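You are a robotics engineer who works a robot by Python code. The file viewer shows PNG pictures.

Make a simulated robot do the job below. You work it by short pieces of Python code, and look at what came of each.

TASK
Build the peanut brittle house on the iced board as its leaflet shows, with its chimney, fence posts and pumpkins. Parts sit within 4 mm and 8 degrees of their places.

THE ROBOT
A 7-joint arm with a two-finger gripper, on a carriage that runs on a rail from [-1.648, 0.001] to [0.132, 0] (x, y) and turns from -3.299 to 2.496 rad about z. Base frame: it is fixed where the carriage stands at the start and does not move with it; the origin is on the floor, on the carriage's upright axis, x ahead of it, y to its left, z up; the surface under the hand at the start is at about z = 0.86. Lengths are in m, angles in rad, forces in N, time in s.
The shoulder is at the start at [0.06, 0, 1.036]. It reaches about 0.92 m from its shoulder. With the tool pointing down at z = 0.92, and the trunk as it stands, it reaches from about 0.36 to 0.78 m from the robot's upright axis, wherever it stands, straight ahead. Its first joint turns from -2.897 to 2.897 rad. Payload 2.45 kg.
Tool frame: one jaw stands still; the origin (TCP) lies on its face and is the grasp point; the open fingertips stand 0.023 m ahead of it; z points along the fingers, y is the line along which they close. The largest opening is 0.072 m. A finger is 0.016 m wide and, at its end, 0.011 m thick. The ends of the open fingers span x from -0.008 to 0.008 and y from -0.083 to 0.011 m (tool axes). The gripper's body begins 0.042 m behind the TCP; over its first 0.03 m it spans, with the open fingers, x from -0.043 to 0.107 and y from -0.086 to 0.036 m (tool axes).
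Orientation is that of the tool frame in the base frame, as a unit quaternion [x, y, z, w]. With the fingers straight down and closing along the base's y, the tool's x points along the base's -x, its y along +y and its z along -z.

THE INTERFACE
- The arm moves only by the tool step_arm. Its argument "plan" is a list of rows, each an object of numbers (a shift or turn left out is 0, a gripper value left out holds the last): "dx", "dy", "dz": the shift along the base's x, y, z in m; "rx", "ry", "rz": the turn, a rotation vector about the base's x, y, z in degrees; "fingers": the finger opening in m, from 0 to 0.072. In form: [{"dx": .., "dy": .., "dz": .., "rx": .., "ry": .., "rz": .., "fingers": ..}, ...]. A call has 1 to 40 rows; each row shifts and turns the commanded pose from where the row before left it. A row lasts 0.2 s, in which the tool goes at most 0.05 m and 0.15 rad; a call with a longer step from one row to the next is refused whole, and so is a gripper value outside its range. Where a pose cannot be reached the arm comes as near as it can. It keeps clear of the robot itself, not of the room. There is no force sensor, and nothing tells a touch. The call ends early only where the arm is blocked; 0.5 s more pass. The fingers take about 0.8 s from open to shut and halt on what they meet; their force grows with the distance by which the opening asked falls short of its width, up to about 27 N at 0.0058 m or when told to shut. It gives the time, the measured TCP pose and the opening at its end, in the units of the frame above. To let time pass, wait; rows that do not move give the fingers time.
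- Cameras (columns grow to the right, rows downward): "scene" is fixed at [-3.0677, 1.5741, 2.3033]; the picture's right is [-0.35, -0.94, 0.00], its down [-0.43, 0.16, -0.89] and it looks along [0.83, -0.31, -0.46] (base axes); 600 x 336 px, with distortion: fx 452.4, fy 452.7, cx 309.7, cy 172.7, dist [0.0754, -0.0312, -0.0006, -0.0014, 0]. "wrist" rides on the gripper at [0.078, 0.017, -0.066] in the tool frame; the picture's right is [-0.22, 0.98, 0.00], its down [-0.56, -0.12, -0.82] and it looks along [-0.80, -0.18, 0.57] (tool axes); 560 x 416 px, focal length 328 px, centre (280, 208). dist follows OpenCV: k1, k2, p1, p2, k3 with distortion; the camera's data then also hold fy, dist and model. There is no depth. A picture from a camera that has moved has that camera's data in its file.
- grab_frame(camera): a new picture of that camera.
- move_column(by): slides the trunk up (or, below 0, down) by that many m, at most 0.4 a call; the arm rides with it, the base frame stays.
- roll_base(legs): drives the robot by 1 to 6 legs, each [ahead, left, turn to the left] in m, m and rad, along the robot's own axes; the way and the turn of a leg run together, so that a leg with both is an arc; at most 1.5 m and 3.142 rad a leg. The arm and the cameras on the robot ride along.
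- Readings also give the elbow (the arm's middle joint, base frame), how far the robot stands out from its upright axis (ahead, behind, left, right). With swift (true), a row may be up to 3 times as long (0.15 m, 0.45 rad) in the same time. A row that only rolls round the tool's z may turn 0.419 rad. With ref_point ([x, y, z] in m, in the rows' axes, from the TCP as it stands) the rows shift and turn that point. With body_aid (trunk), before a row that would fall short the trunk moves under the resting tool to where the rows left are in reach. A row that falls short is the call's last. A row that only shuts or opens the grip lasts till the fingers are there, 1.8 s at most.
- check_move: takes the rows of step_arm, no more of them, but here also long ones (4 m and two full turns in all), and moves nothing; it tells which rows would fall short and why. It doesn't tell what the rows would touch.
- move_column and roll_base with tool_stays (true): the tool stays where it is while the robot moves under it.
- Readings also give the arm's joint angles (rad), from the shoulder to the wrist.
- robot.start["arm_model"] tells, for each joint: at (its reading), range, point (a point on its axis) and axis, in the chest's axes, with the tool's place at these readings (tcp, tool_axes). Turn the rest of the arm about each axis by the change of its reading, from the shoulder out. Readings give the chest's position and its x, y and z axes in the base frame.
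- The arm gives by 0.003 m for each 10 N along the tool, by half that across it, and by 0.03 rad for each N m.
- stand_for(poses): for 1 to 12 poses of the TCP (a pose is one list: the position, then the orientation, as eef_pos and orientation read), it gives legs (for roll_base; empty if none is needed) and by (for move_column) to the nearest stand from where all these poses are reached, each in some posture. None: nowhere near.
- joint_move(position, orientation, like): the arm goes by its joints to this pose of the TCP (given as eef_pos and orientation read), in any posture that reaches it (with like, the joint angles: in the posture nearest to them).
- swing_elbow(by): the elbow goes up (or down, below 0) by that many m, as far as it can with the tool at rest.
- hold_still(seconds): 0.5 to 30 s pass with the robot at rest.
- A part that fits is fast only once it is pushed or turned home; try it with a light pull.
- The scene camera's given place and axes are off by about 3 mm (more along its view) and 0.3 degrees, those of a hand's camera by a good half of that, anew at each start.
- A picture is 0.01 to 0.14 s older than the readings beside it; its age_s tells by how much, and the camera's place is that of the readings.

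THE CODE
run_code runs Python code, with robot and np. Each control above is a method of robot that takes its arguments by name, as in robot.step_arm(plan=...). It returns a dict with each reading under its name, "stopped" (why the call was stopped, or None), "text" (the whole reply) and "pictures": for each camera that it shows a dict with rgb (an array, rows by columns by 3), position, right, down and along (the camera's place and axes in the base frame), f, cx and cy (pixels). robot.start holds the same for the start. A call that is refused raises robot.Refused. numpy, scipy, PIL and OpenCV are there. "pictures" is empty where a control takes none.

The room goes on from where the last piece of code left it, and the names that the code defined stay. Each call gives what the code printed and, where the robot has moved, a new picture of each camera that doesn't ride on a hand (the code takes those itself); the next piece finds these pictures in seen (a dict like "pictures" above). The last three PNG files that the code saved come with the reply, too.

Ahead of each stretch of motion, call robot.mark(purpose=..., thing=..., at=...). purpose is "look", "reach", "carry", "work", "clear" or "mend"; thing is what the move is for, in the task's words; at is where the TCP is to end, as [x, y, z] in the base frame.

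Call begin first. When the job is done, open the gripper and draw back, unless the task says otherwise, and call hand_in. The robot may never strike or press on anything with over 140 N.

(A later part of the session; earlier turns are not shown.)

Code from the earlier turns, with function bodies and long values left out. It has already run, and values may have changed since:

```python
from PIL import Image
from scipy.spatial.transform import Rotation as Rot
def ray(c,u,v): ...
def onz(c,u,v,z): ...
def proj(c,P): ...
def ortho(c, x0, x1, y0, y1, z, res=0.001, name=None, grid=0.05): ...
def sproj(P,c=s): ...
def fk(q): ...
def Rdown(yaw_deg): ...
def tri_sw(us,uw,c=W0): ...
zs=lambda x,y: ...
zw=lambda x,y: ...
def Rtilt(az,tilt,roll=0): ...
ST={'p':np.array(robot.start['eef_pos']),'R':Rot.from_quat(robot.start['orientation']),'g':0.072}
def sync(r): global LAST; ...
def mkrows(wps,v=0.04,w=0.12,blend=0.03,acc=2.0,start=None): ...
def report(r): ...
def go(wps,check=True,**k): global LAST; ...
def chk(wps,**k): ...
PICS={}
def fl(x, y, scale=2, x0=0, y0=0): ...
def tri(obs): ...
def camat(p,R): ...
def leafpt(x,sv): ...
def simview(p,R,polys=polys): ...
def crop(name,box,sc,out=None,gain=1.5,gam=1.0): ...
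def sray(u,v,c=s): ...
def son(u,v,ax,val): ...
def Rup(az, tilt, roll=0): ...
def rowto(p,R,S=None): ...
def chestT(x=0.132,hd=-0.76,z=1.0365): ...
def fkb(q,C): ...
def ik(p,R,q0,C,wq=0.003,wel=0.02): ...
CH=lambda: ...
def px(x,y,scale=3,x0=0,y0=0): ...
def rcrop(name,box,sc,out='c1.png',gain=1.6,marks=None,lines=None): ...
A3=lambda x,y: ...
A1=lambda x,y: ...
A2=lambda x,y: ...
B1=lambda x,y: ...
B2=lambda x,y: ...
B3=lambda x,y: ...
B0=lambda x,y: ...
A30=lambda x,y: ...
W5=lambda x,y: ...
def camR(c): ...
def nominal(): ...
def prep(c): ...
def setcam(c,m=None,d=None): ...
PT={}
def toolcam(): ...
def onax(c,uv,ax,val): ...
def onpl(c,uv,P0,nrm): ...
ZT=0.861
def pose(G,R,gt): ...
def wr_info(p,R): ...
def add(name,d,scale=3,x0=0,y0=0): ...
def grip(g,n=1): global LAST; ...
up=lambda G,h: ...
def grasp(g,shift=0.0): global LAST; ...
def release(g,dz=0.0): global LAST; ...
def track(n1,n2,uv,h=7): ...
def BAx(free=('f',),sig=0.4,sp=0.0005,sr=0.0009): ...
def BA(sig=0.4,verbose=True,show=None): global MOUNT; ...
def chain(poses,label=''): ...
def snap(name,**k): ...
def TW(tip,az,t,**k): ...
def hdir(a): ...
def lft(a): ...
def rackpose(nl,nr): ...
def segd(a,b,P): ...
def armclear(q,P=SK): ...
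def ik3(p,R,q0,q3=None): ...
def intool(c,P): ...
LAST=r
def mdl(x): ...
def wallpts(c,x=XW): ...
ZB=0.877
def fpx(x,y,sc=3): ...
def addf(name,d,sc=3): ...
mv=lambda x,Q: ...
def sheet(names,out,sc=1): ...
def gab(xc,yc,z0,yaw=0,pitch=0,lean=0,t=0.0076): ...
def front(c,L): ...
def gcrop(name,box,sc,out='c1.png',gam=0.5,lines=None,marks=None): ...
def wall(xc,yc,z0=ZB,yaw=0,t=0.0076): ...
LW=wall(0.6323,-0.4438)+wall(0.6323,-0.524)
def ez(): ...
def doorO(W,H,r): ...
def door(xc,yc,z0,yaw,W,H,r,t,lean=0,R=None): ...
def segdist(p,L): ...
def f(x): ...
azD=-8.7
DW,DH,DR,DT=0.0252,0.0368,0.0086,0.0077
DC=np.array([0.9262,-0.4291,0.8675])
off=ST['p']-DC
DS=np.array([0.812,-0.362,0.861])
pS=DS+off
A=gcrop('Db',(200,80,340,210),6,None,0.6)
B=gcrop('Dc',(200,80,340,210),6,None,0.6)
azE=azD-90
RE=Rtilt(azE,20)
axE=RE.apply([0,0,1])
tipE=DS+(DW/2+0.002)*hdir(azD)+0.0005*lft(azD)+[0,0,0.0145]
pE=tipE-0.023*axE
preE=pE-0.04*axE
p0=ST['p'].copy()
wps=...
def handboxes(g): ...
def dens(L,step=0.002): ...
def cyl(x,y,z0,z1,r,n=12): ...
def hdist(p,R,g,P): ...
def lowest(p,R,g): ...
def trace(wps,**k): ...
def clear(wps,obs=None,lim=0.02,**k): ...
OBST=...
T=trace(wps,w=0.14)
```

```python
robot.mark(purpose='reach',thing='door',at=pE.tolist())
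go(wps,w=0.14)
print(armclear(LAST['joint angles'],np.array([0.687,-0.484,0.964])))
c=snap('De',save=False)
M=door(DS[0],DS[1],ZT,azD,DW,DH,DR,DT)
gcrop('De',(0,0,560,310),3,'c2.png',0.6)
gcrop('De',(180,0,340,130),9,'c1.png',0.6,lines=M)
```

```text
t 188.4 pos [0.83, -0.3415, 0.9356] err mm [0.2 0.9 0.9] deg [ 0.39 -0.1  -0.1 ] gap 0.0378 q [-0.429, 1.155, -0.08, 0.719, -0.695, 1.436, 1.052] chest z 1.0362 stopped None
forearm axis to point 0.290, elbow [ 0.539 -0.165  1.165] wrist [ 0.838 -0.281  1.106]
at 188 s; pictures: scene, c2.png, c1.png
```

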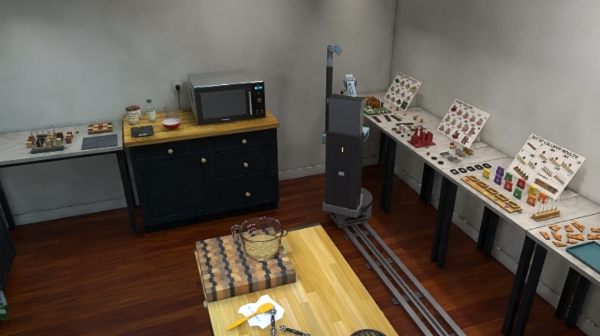

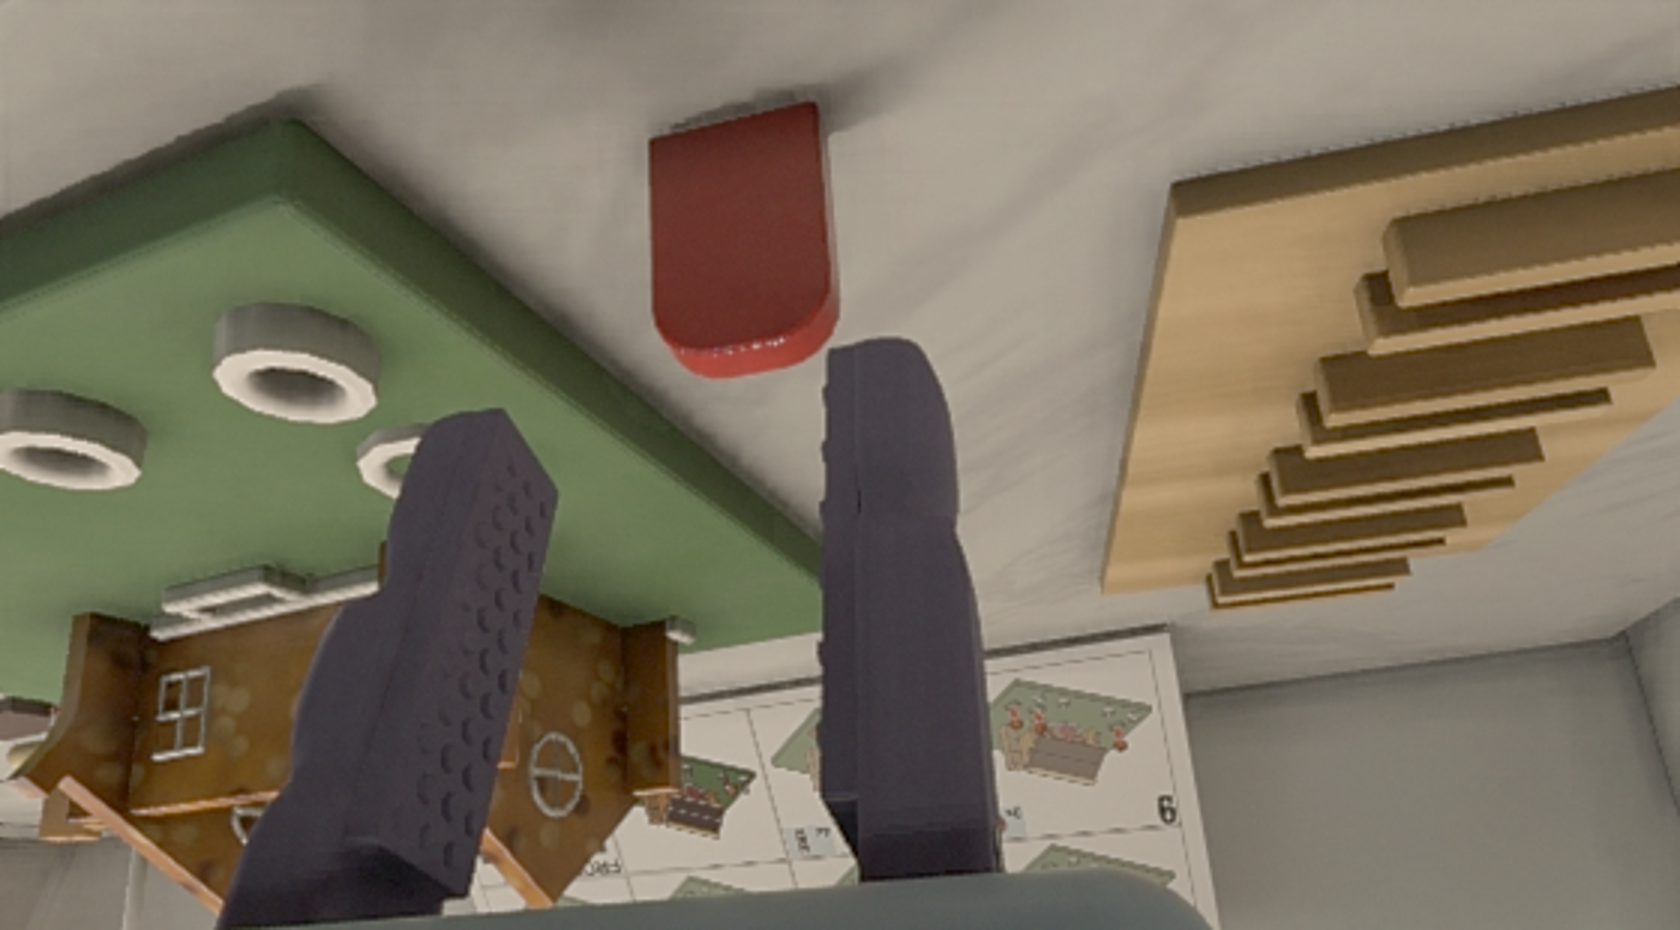

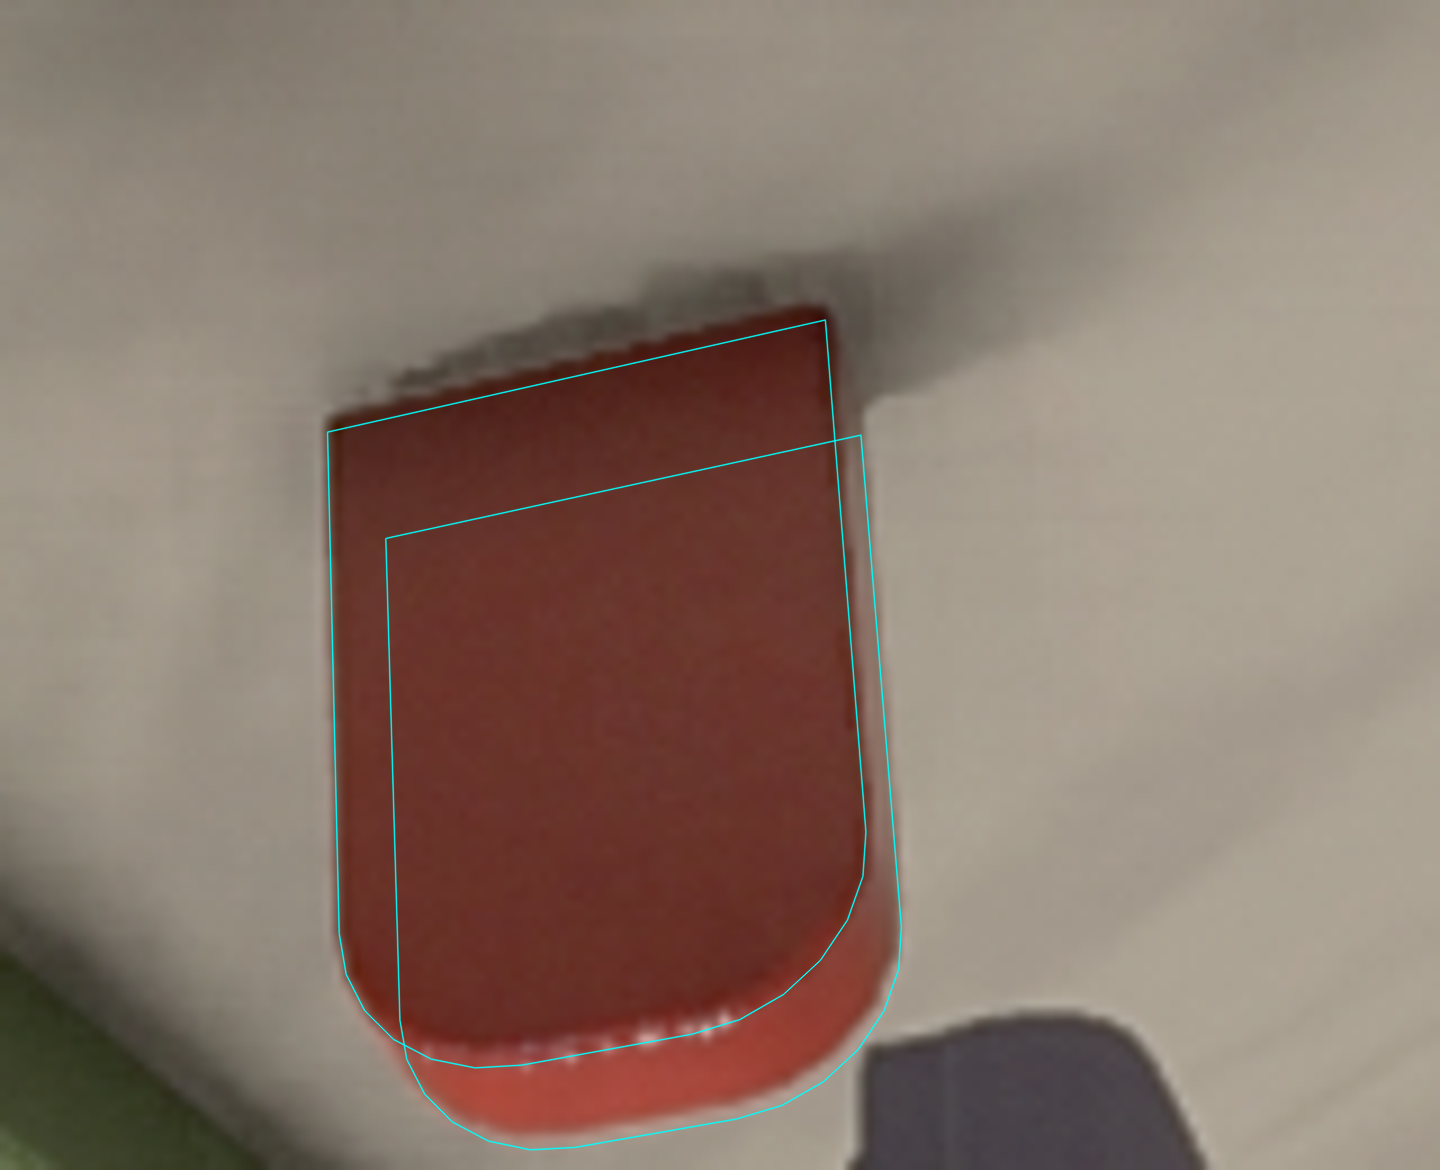

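```python
DS=DS+0.0008*lft(azD)
tipE=DS+(DW/2+0.002)*hdir(azD)+0.0012*lft(azD)+[0,0,0.0145];pE=tipE-0.023*axE
go([dict(p=pE,v=0.018)])
grasp(0.017,0.002)
c=snap('Df',save=False)
M=door(DS[0],DS[1],ZT,azD,DW,DH,DR,DT)
A=gcrop('Df',(160,40,340,230),5,None,0.6,lines=M)
RF=Rtilt(-90,20)
dT=RE.inv().apply(DS-ST['p'])       # door foot centre in the tool frame
DF=np.array([0.6316,-0.4297,ZB]);pF=DF-RF.apply(dT)
print(dT,pF)
wps=[dict(p=up(ST['p'],0.045),b=0.02,v=0.025),dict(p=[0.66,-0.40,0.94],R=RF,b=0.02),dict(p=up(pF,0.012),v=0.02)]
OBST.pop('door');clear(wps)
if 0.022<LAST['finger_gap']<0.027:
    robot.mark(purpose='carry',thing='door',at=pF.tolist())
    go(wps,v=0.035)
    c=snap('Dg',save=False)
    M=door(DF[0],DF[1],ZB,0,DW,DH,DR,DT)
    B=gcrop('Dg',(160,40,340,230),5,None,0.6);Image.fromarray(np.hstack([A,B])).save('c1.png')
    gcrop('Dg',(0,0,560,310),3,'c2.png',0.6,marks=[PT['dF'],PT['dN'],PT['foF']])
```

```text
t 189.6 pos [0.8273, -0.3538, 0.8985] err mm [-0.6  0.7  1.4] deg [ 0.23 -0.09 -0.1 ] gap 0.038 q [-0.41, 1.206, -0.077, 0.723, -0.675, 1.365, 1.084] chest z 1.0362 stopped None
t 190.5 pos [0.8266, -0.3525, 0.8979] err mm [0.7 1.7 0.8] deg [-0.11 -0.08 -0.18] gap 0.0251 q [-0.412, 1.201, -0.079, 0.738, -0.675, 1.353, 1.093] chest z 1.0362 stopped None
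[ 0.0038 -0.0126  0.037 ] [ 0.6442 -0.4206  0.9131]
clearance: walls 11.5 mm (fix, row 9.0/9); gables 2.6 mm (fixtip, row 6.7/9) | lowest z 0.8728
t 192.9 pos [0.6426, -0.4199, 0.9255] err mm [-1.6  0.7  0.4] deg [0.05 0.09 0.07] gap 0.0251 q [-0.176, 0.778, -0.031, 1.581, -0.651, 0.738, 1.136] chest z 1.0367 stopped None
at 193 s; pictures: scene, c1.png, c2.png
```

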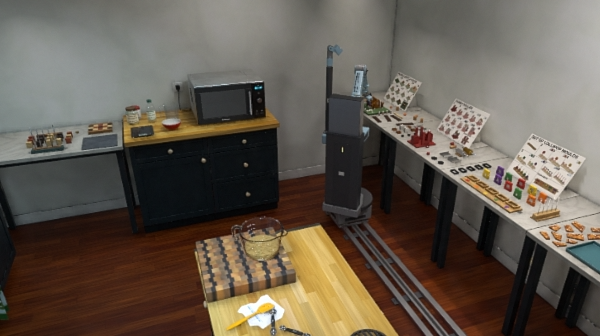

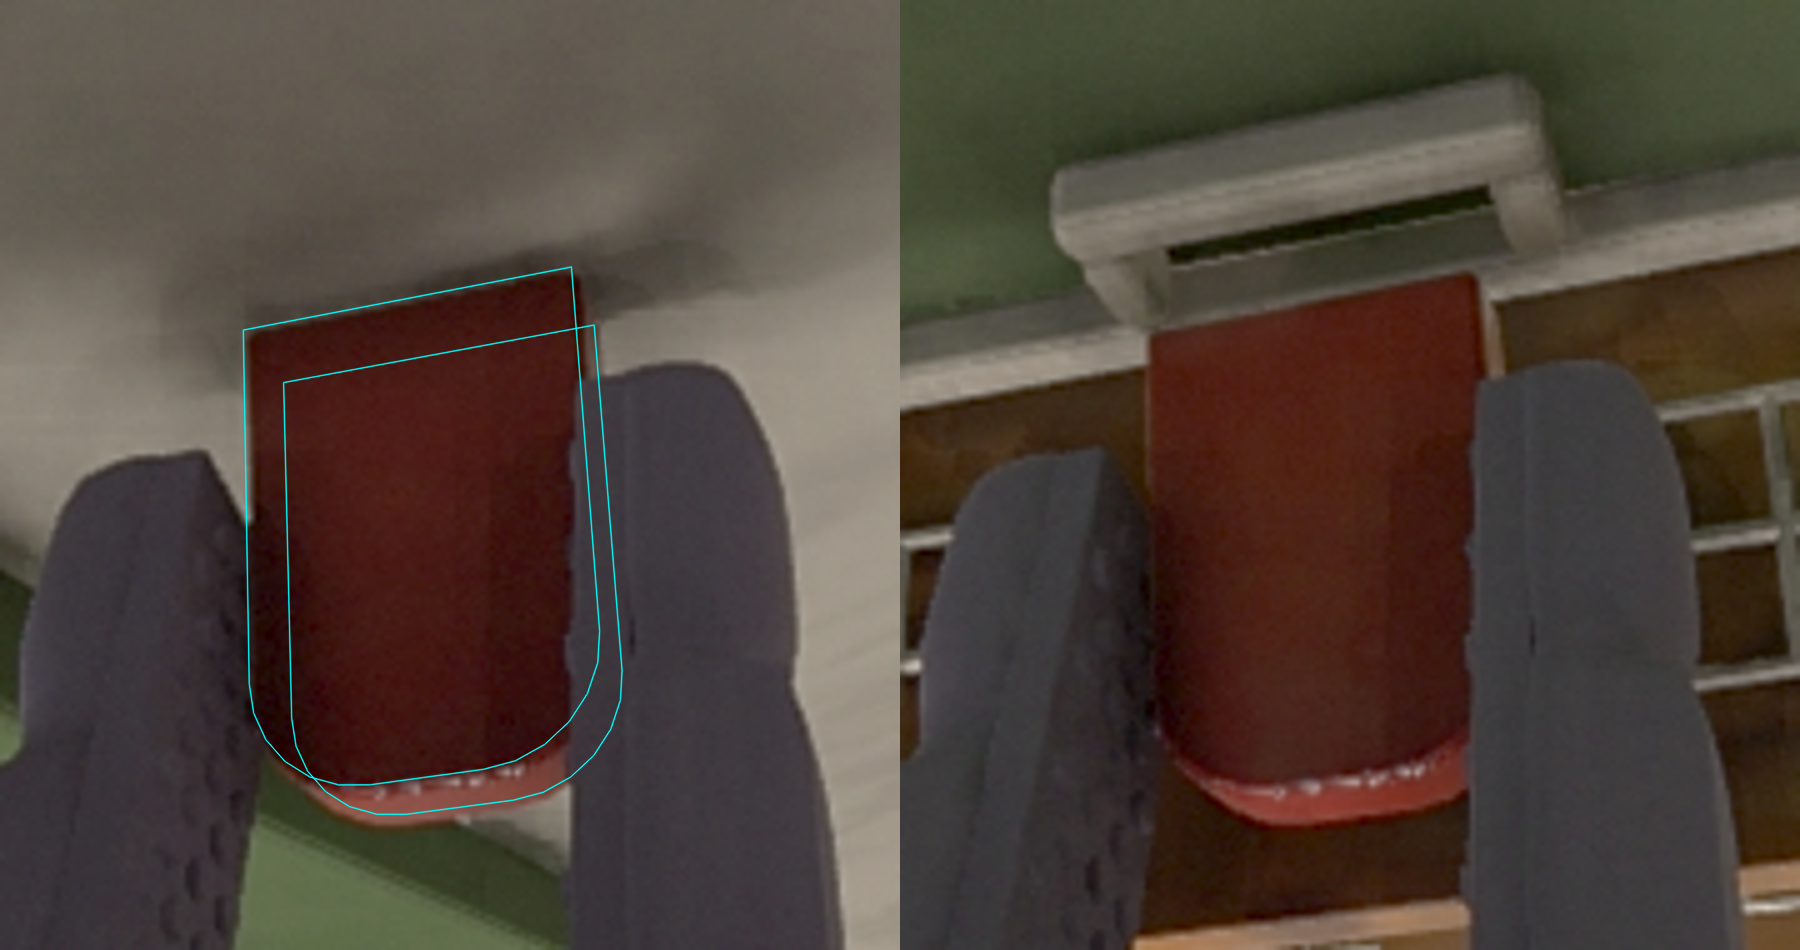

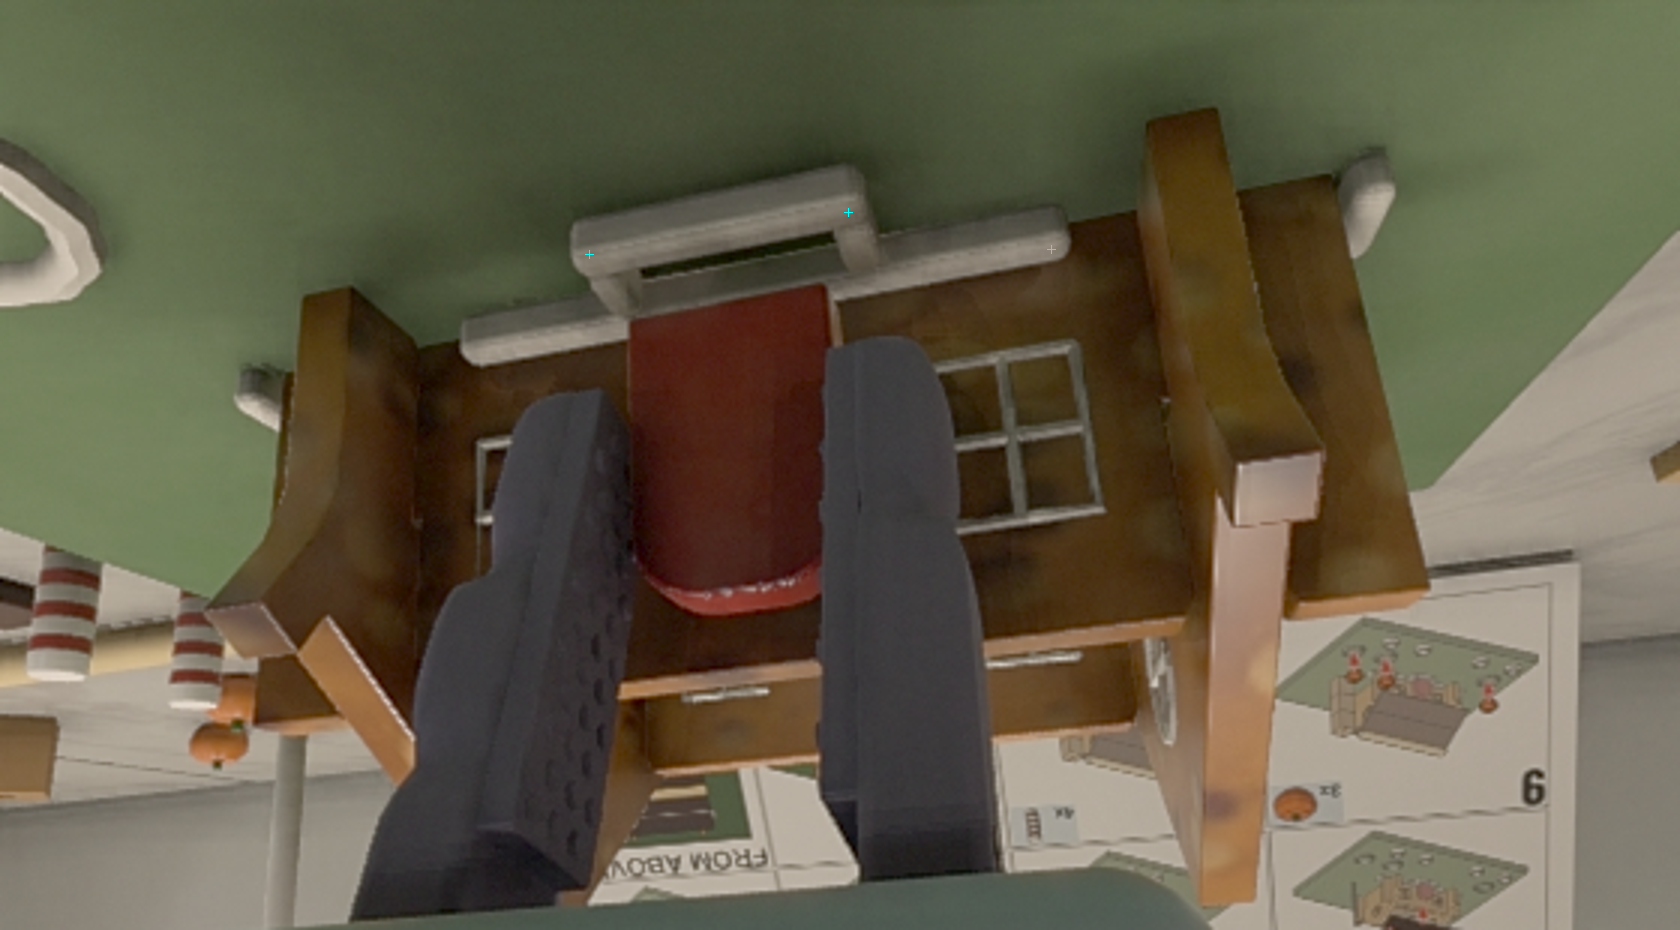

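```python
tc=toolcam()
dn=RF.inv().apply([0,0,-1])
cor=[onpl(tc,uv,dn*0.0364,dn) for uv in (px(250,337,5,160,40),px(579,274,5,160,40))]
print(np.linalg.norm(cor[0]-cor[1]))
c=PICS['Dg'];print(c['ptrue'],c['cmd']['p'])
W=[c['ptrue']+c['Rtrue'].apply(k) for k in cor];print(W)
foot=np.array([W[0],W[1],W[1]+[0,-DT,0],W[0]+[0,-DT,0],W[0]]);foot[:,2]=0.8835
gcrop('Dg',(180,45,310,120),13,'c1.png',0.6,lines=[foot],marks=[PT['dF'],PT['dN']])
f0=foot.copy()
gcrop('a3',(310,0,400,70),14,'c2.png',0.7,lines=[foot])
gcrop('bd1',(230,110,290,200),12,'c3.png',0.7,lines=[foot])
```

```text
0.02524167481536339
[ 0.6437 -0.4207  0.9264] [ 0.6442 -0.4206  0.9251]
[array([ 0.6187, -0.427 ,  0.89  ]), array([ 0.6439, -0.4268,  0.89  ])]
at 193 s; pictures: c1.png, c2.png, c3.png
```

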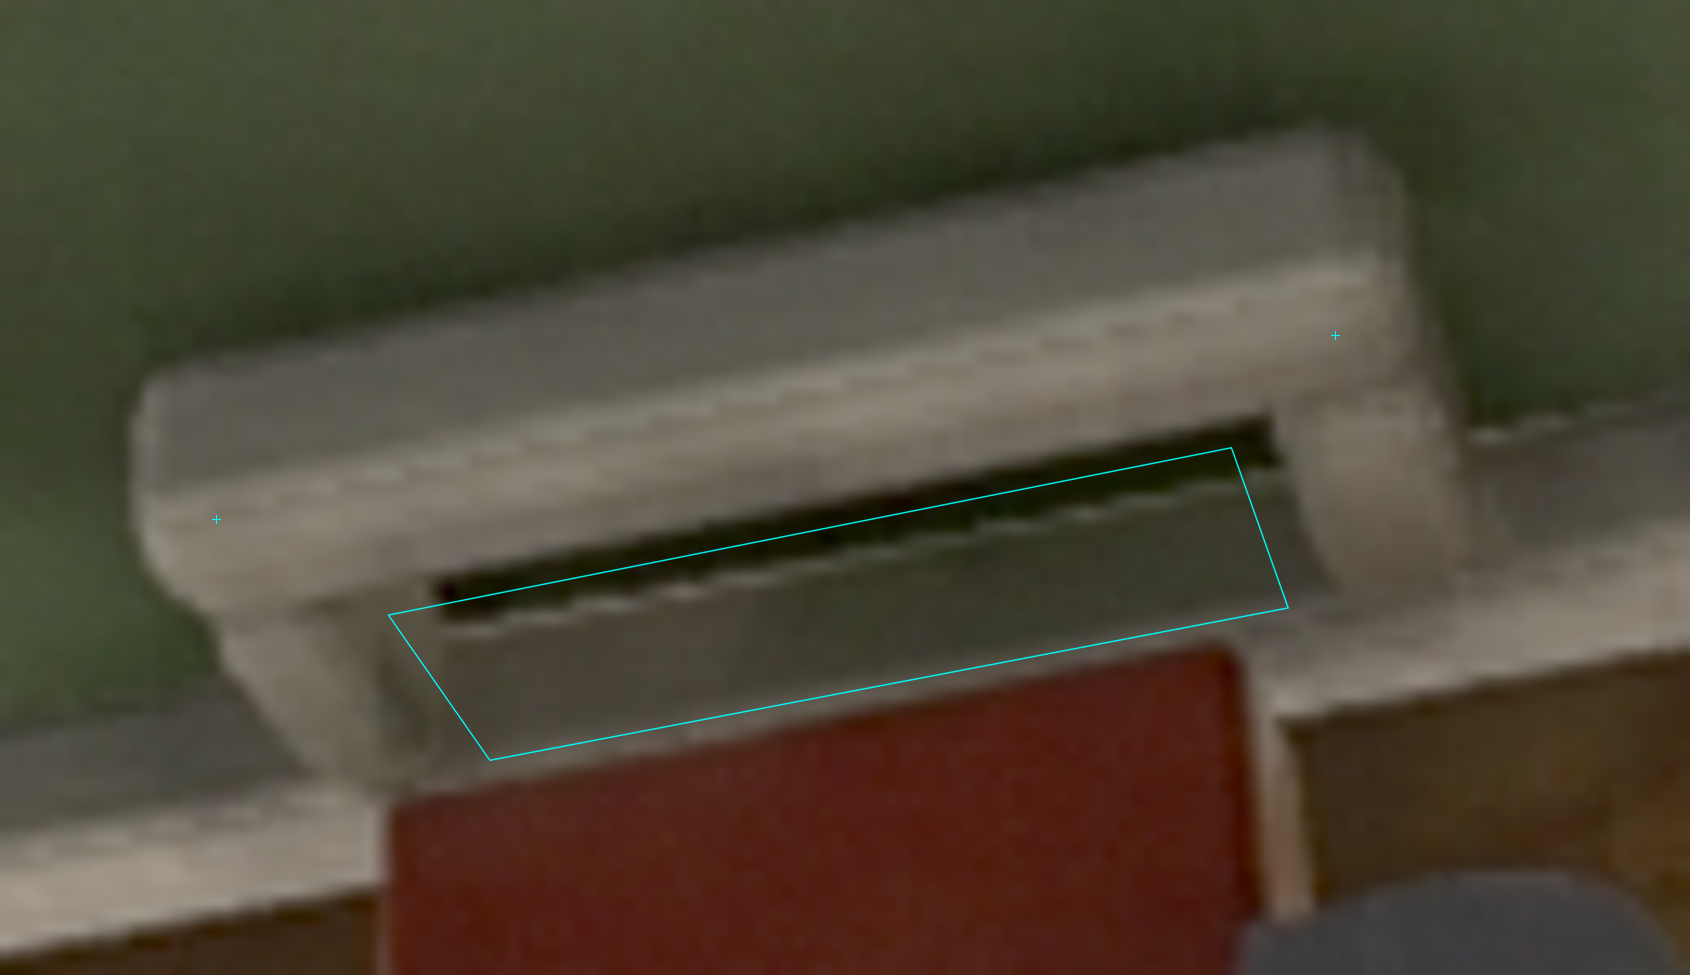

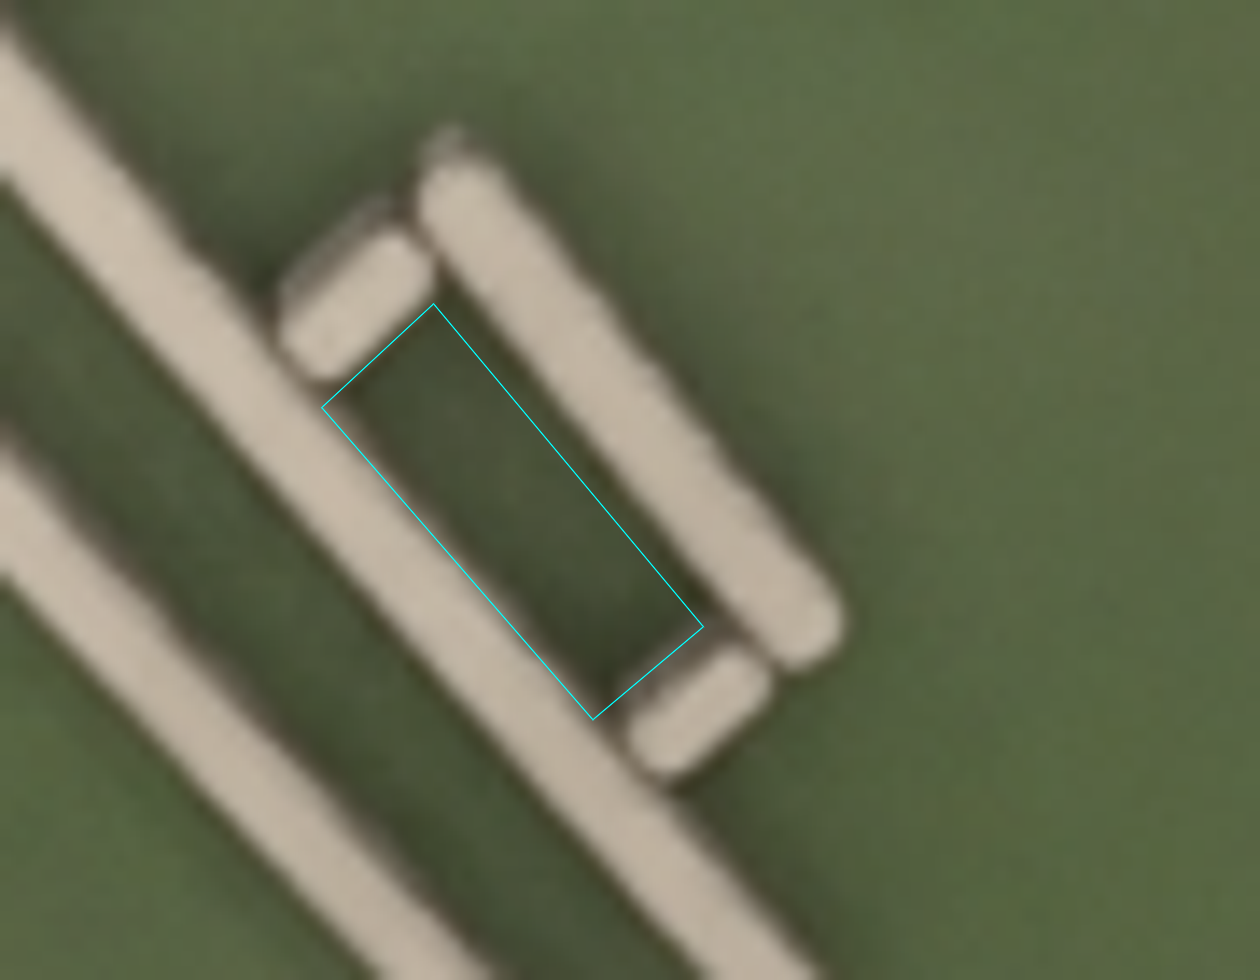

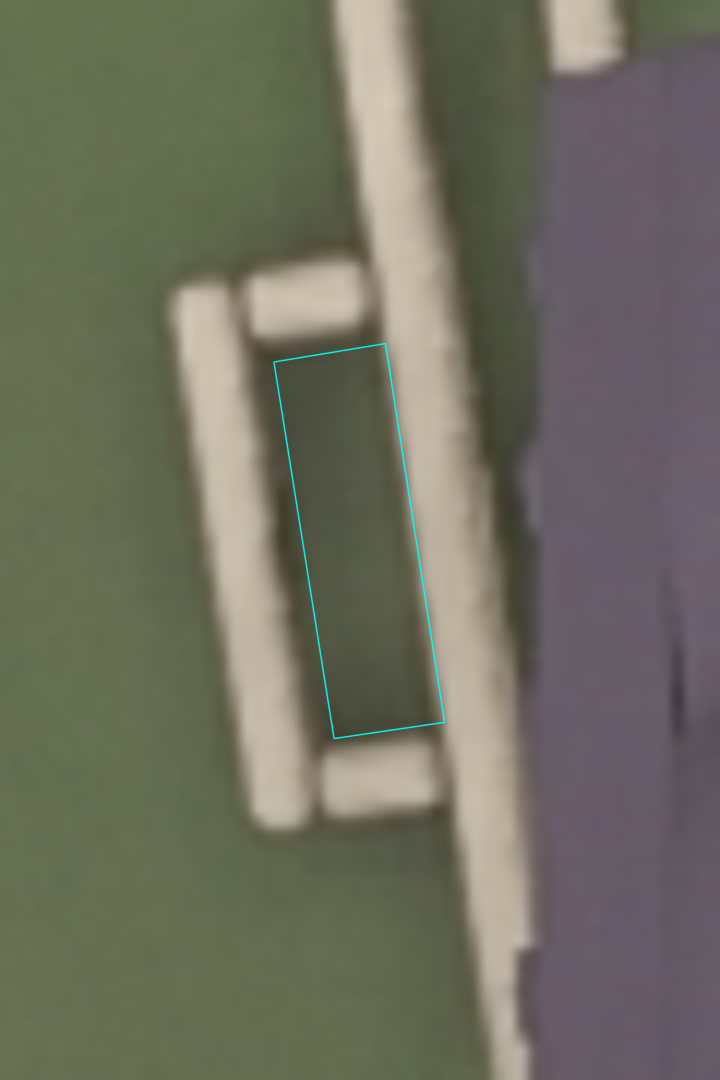

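```python
pF=pF+[0.0003,0.0010,0]
go([dict(p=up(pF,0.009),v=0.008,b=0.001),dict(p=up(pF,0.003),v=0.005)])
if ez()[2]<2.0: go([dict(p=pF,v=0.005)])
c=snap('Dh',save=False)
gcrop('Dh',(160,60,340,230),7,'c1.png',0.6)
gcrop('Dh',(0,0,560,310),3,'c2.png',0.6,lines=front(c,LW+gab(0.5767,-0.4845,ZB)+gab(0.6863,-0.4845,ZB)))
```

```text
t 193.7 pos [0.6438, -0.4202, 0.9164] err mm [-0.7 -0.6  0.3] deg [0.05 0.09 0.07] gap 0.0251 q [-0.182, 0.792, -0.038, 1.587, -0.649, 0.717, 1.154] chest z 1.0367 stopped None
t 194.2 pos [0.6445, -0.4191, 0.9138] err mm [0.  0.5 0.7] deg [-0.12  0.11  0.15] gap 0.0251 q [-0.183, 0.796, -0.04, 1.587, -0.649, 0.712, 1.159] chest z 1.0367 stopped None
at 194 s; pictures: scene, c1.png, c2.png
```

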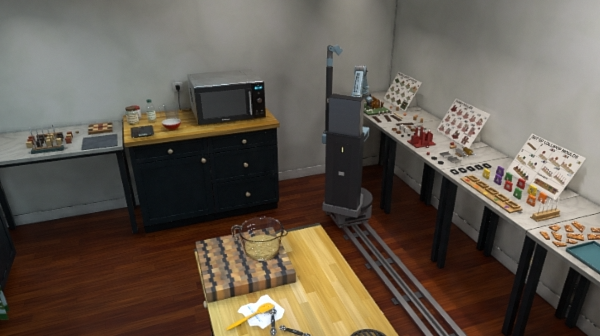

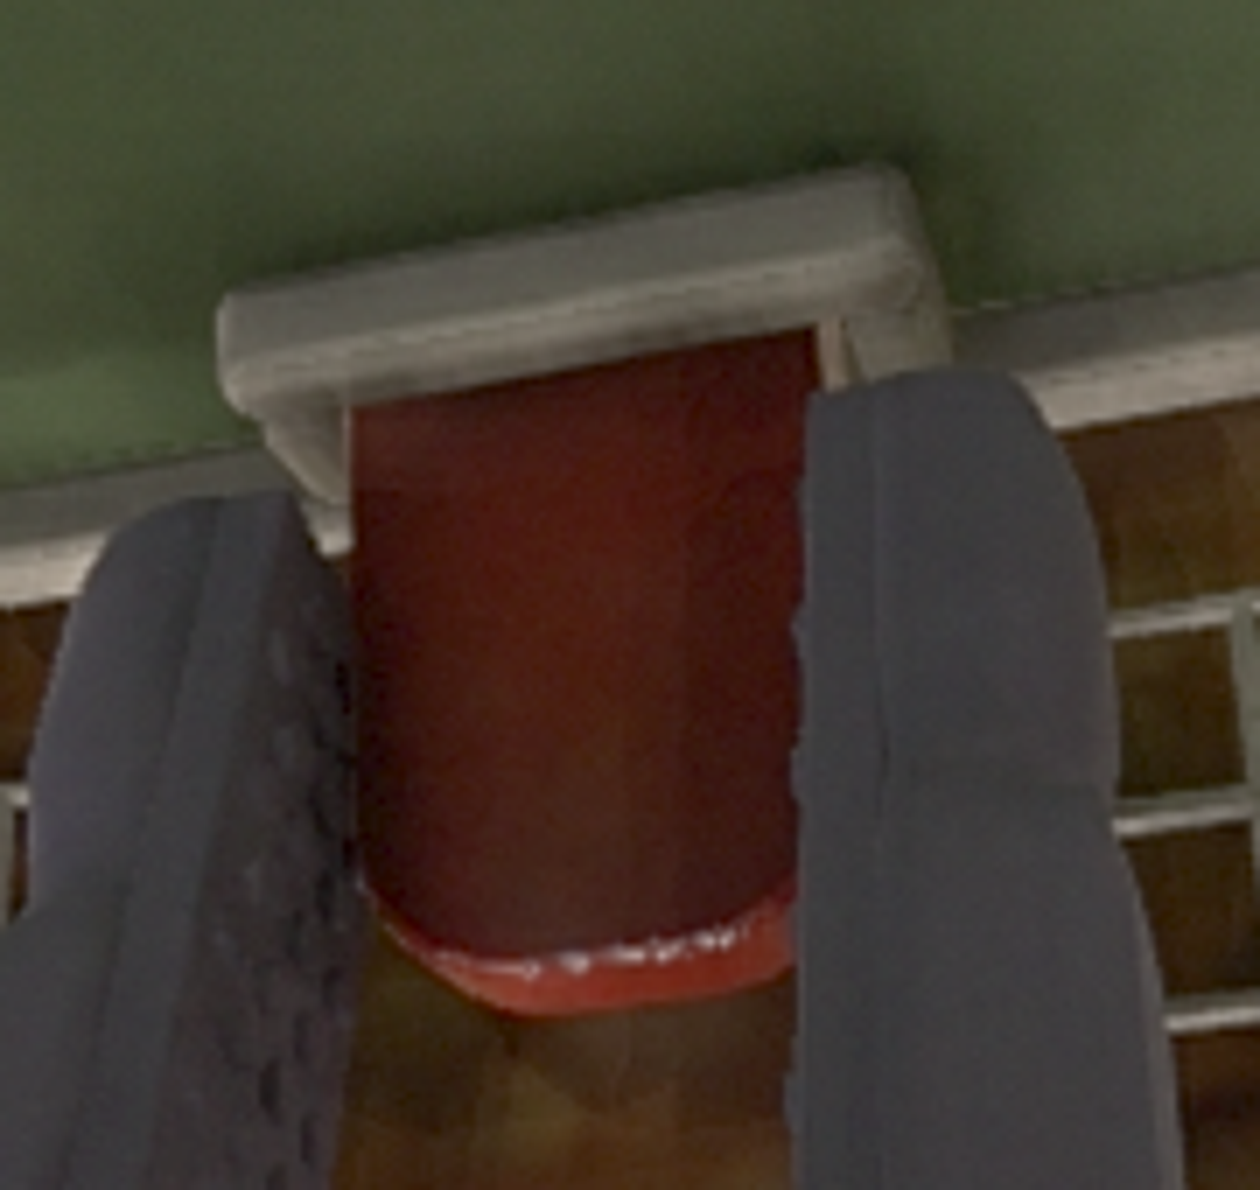

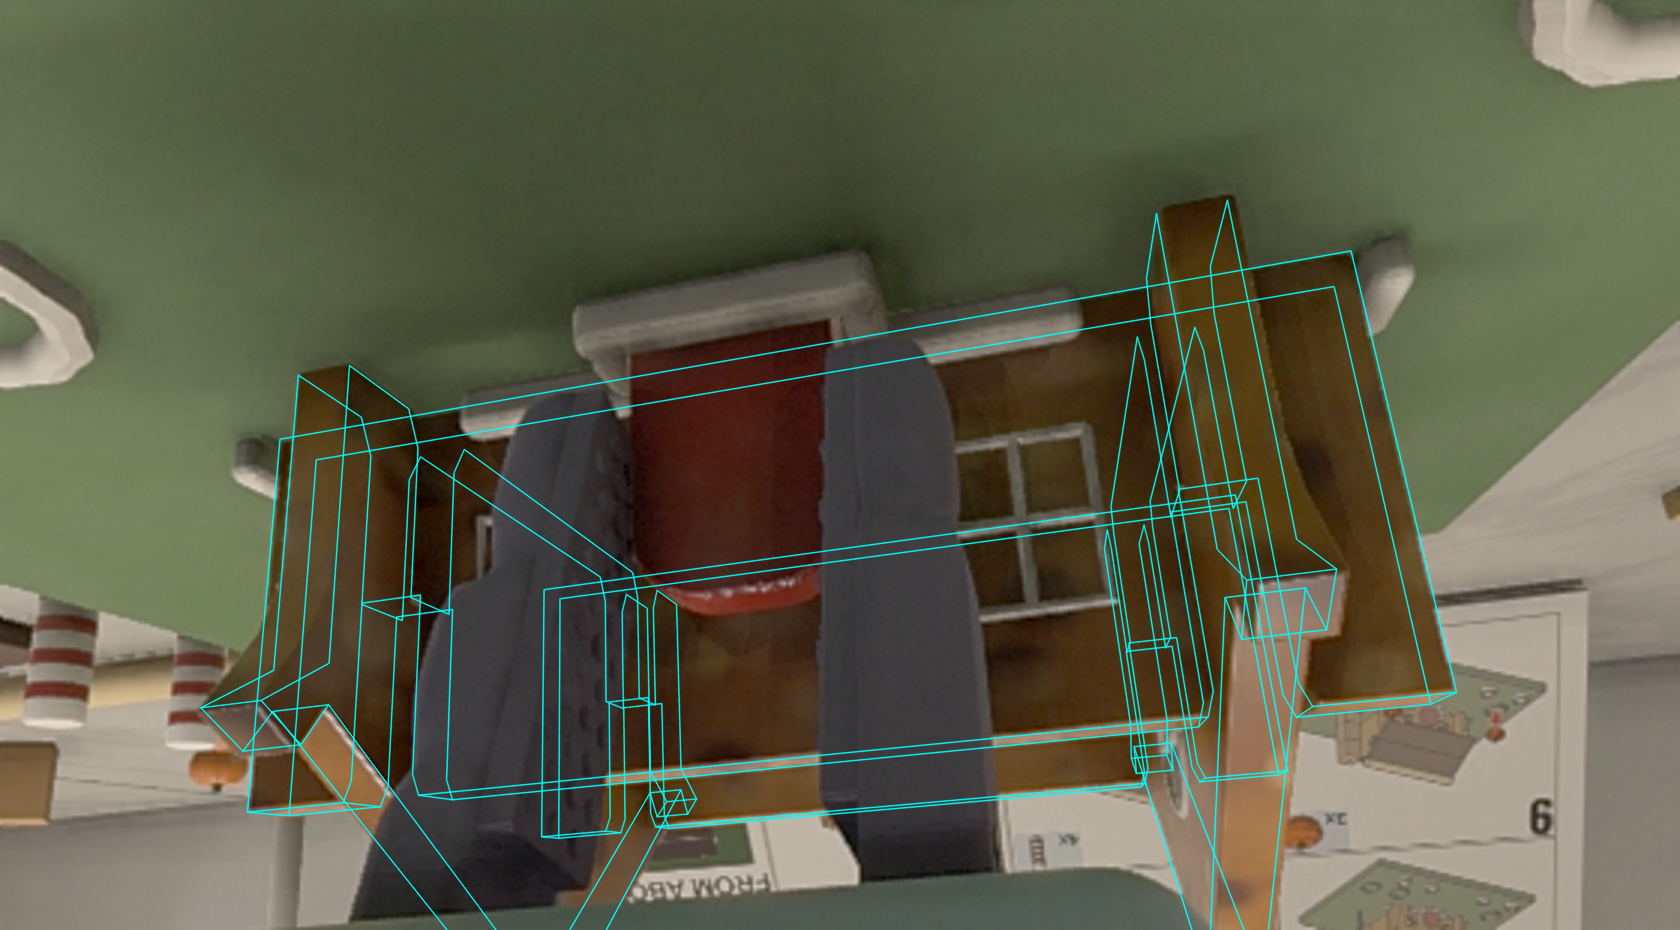

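```python
gcrop('a1',(140,0,400,150),6,'c1.png',0.7)
gcrop('w0',(130,0,400,200),6,'c2.png',0.7)
sheet(['p1c','p1d','p2b','p3b','p4g','p4h'],'s1.png')
```

```text
at 194 s; pictures: c1.png, c2.png, s1.png
```

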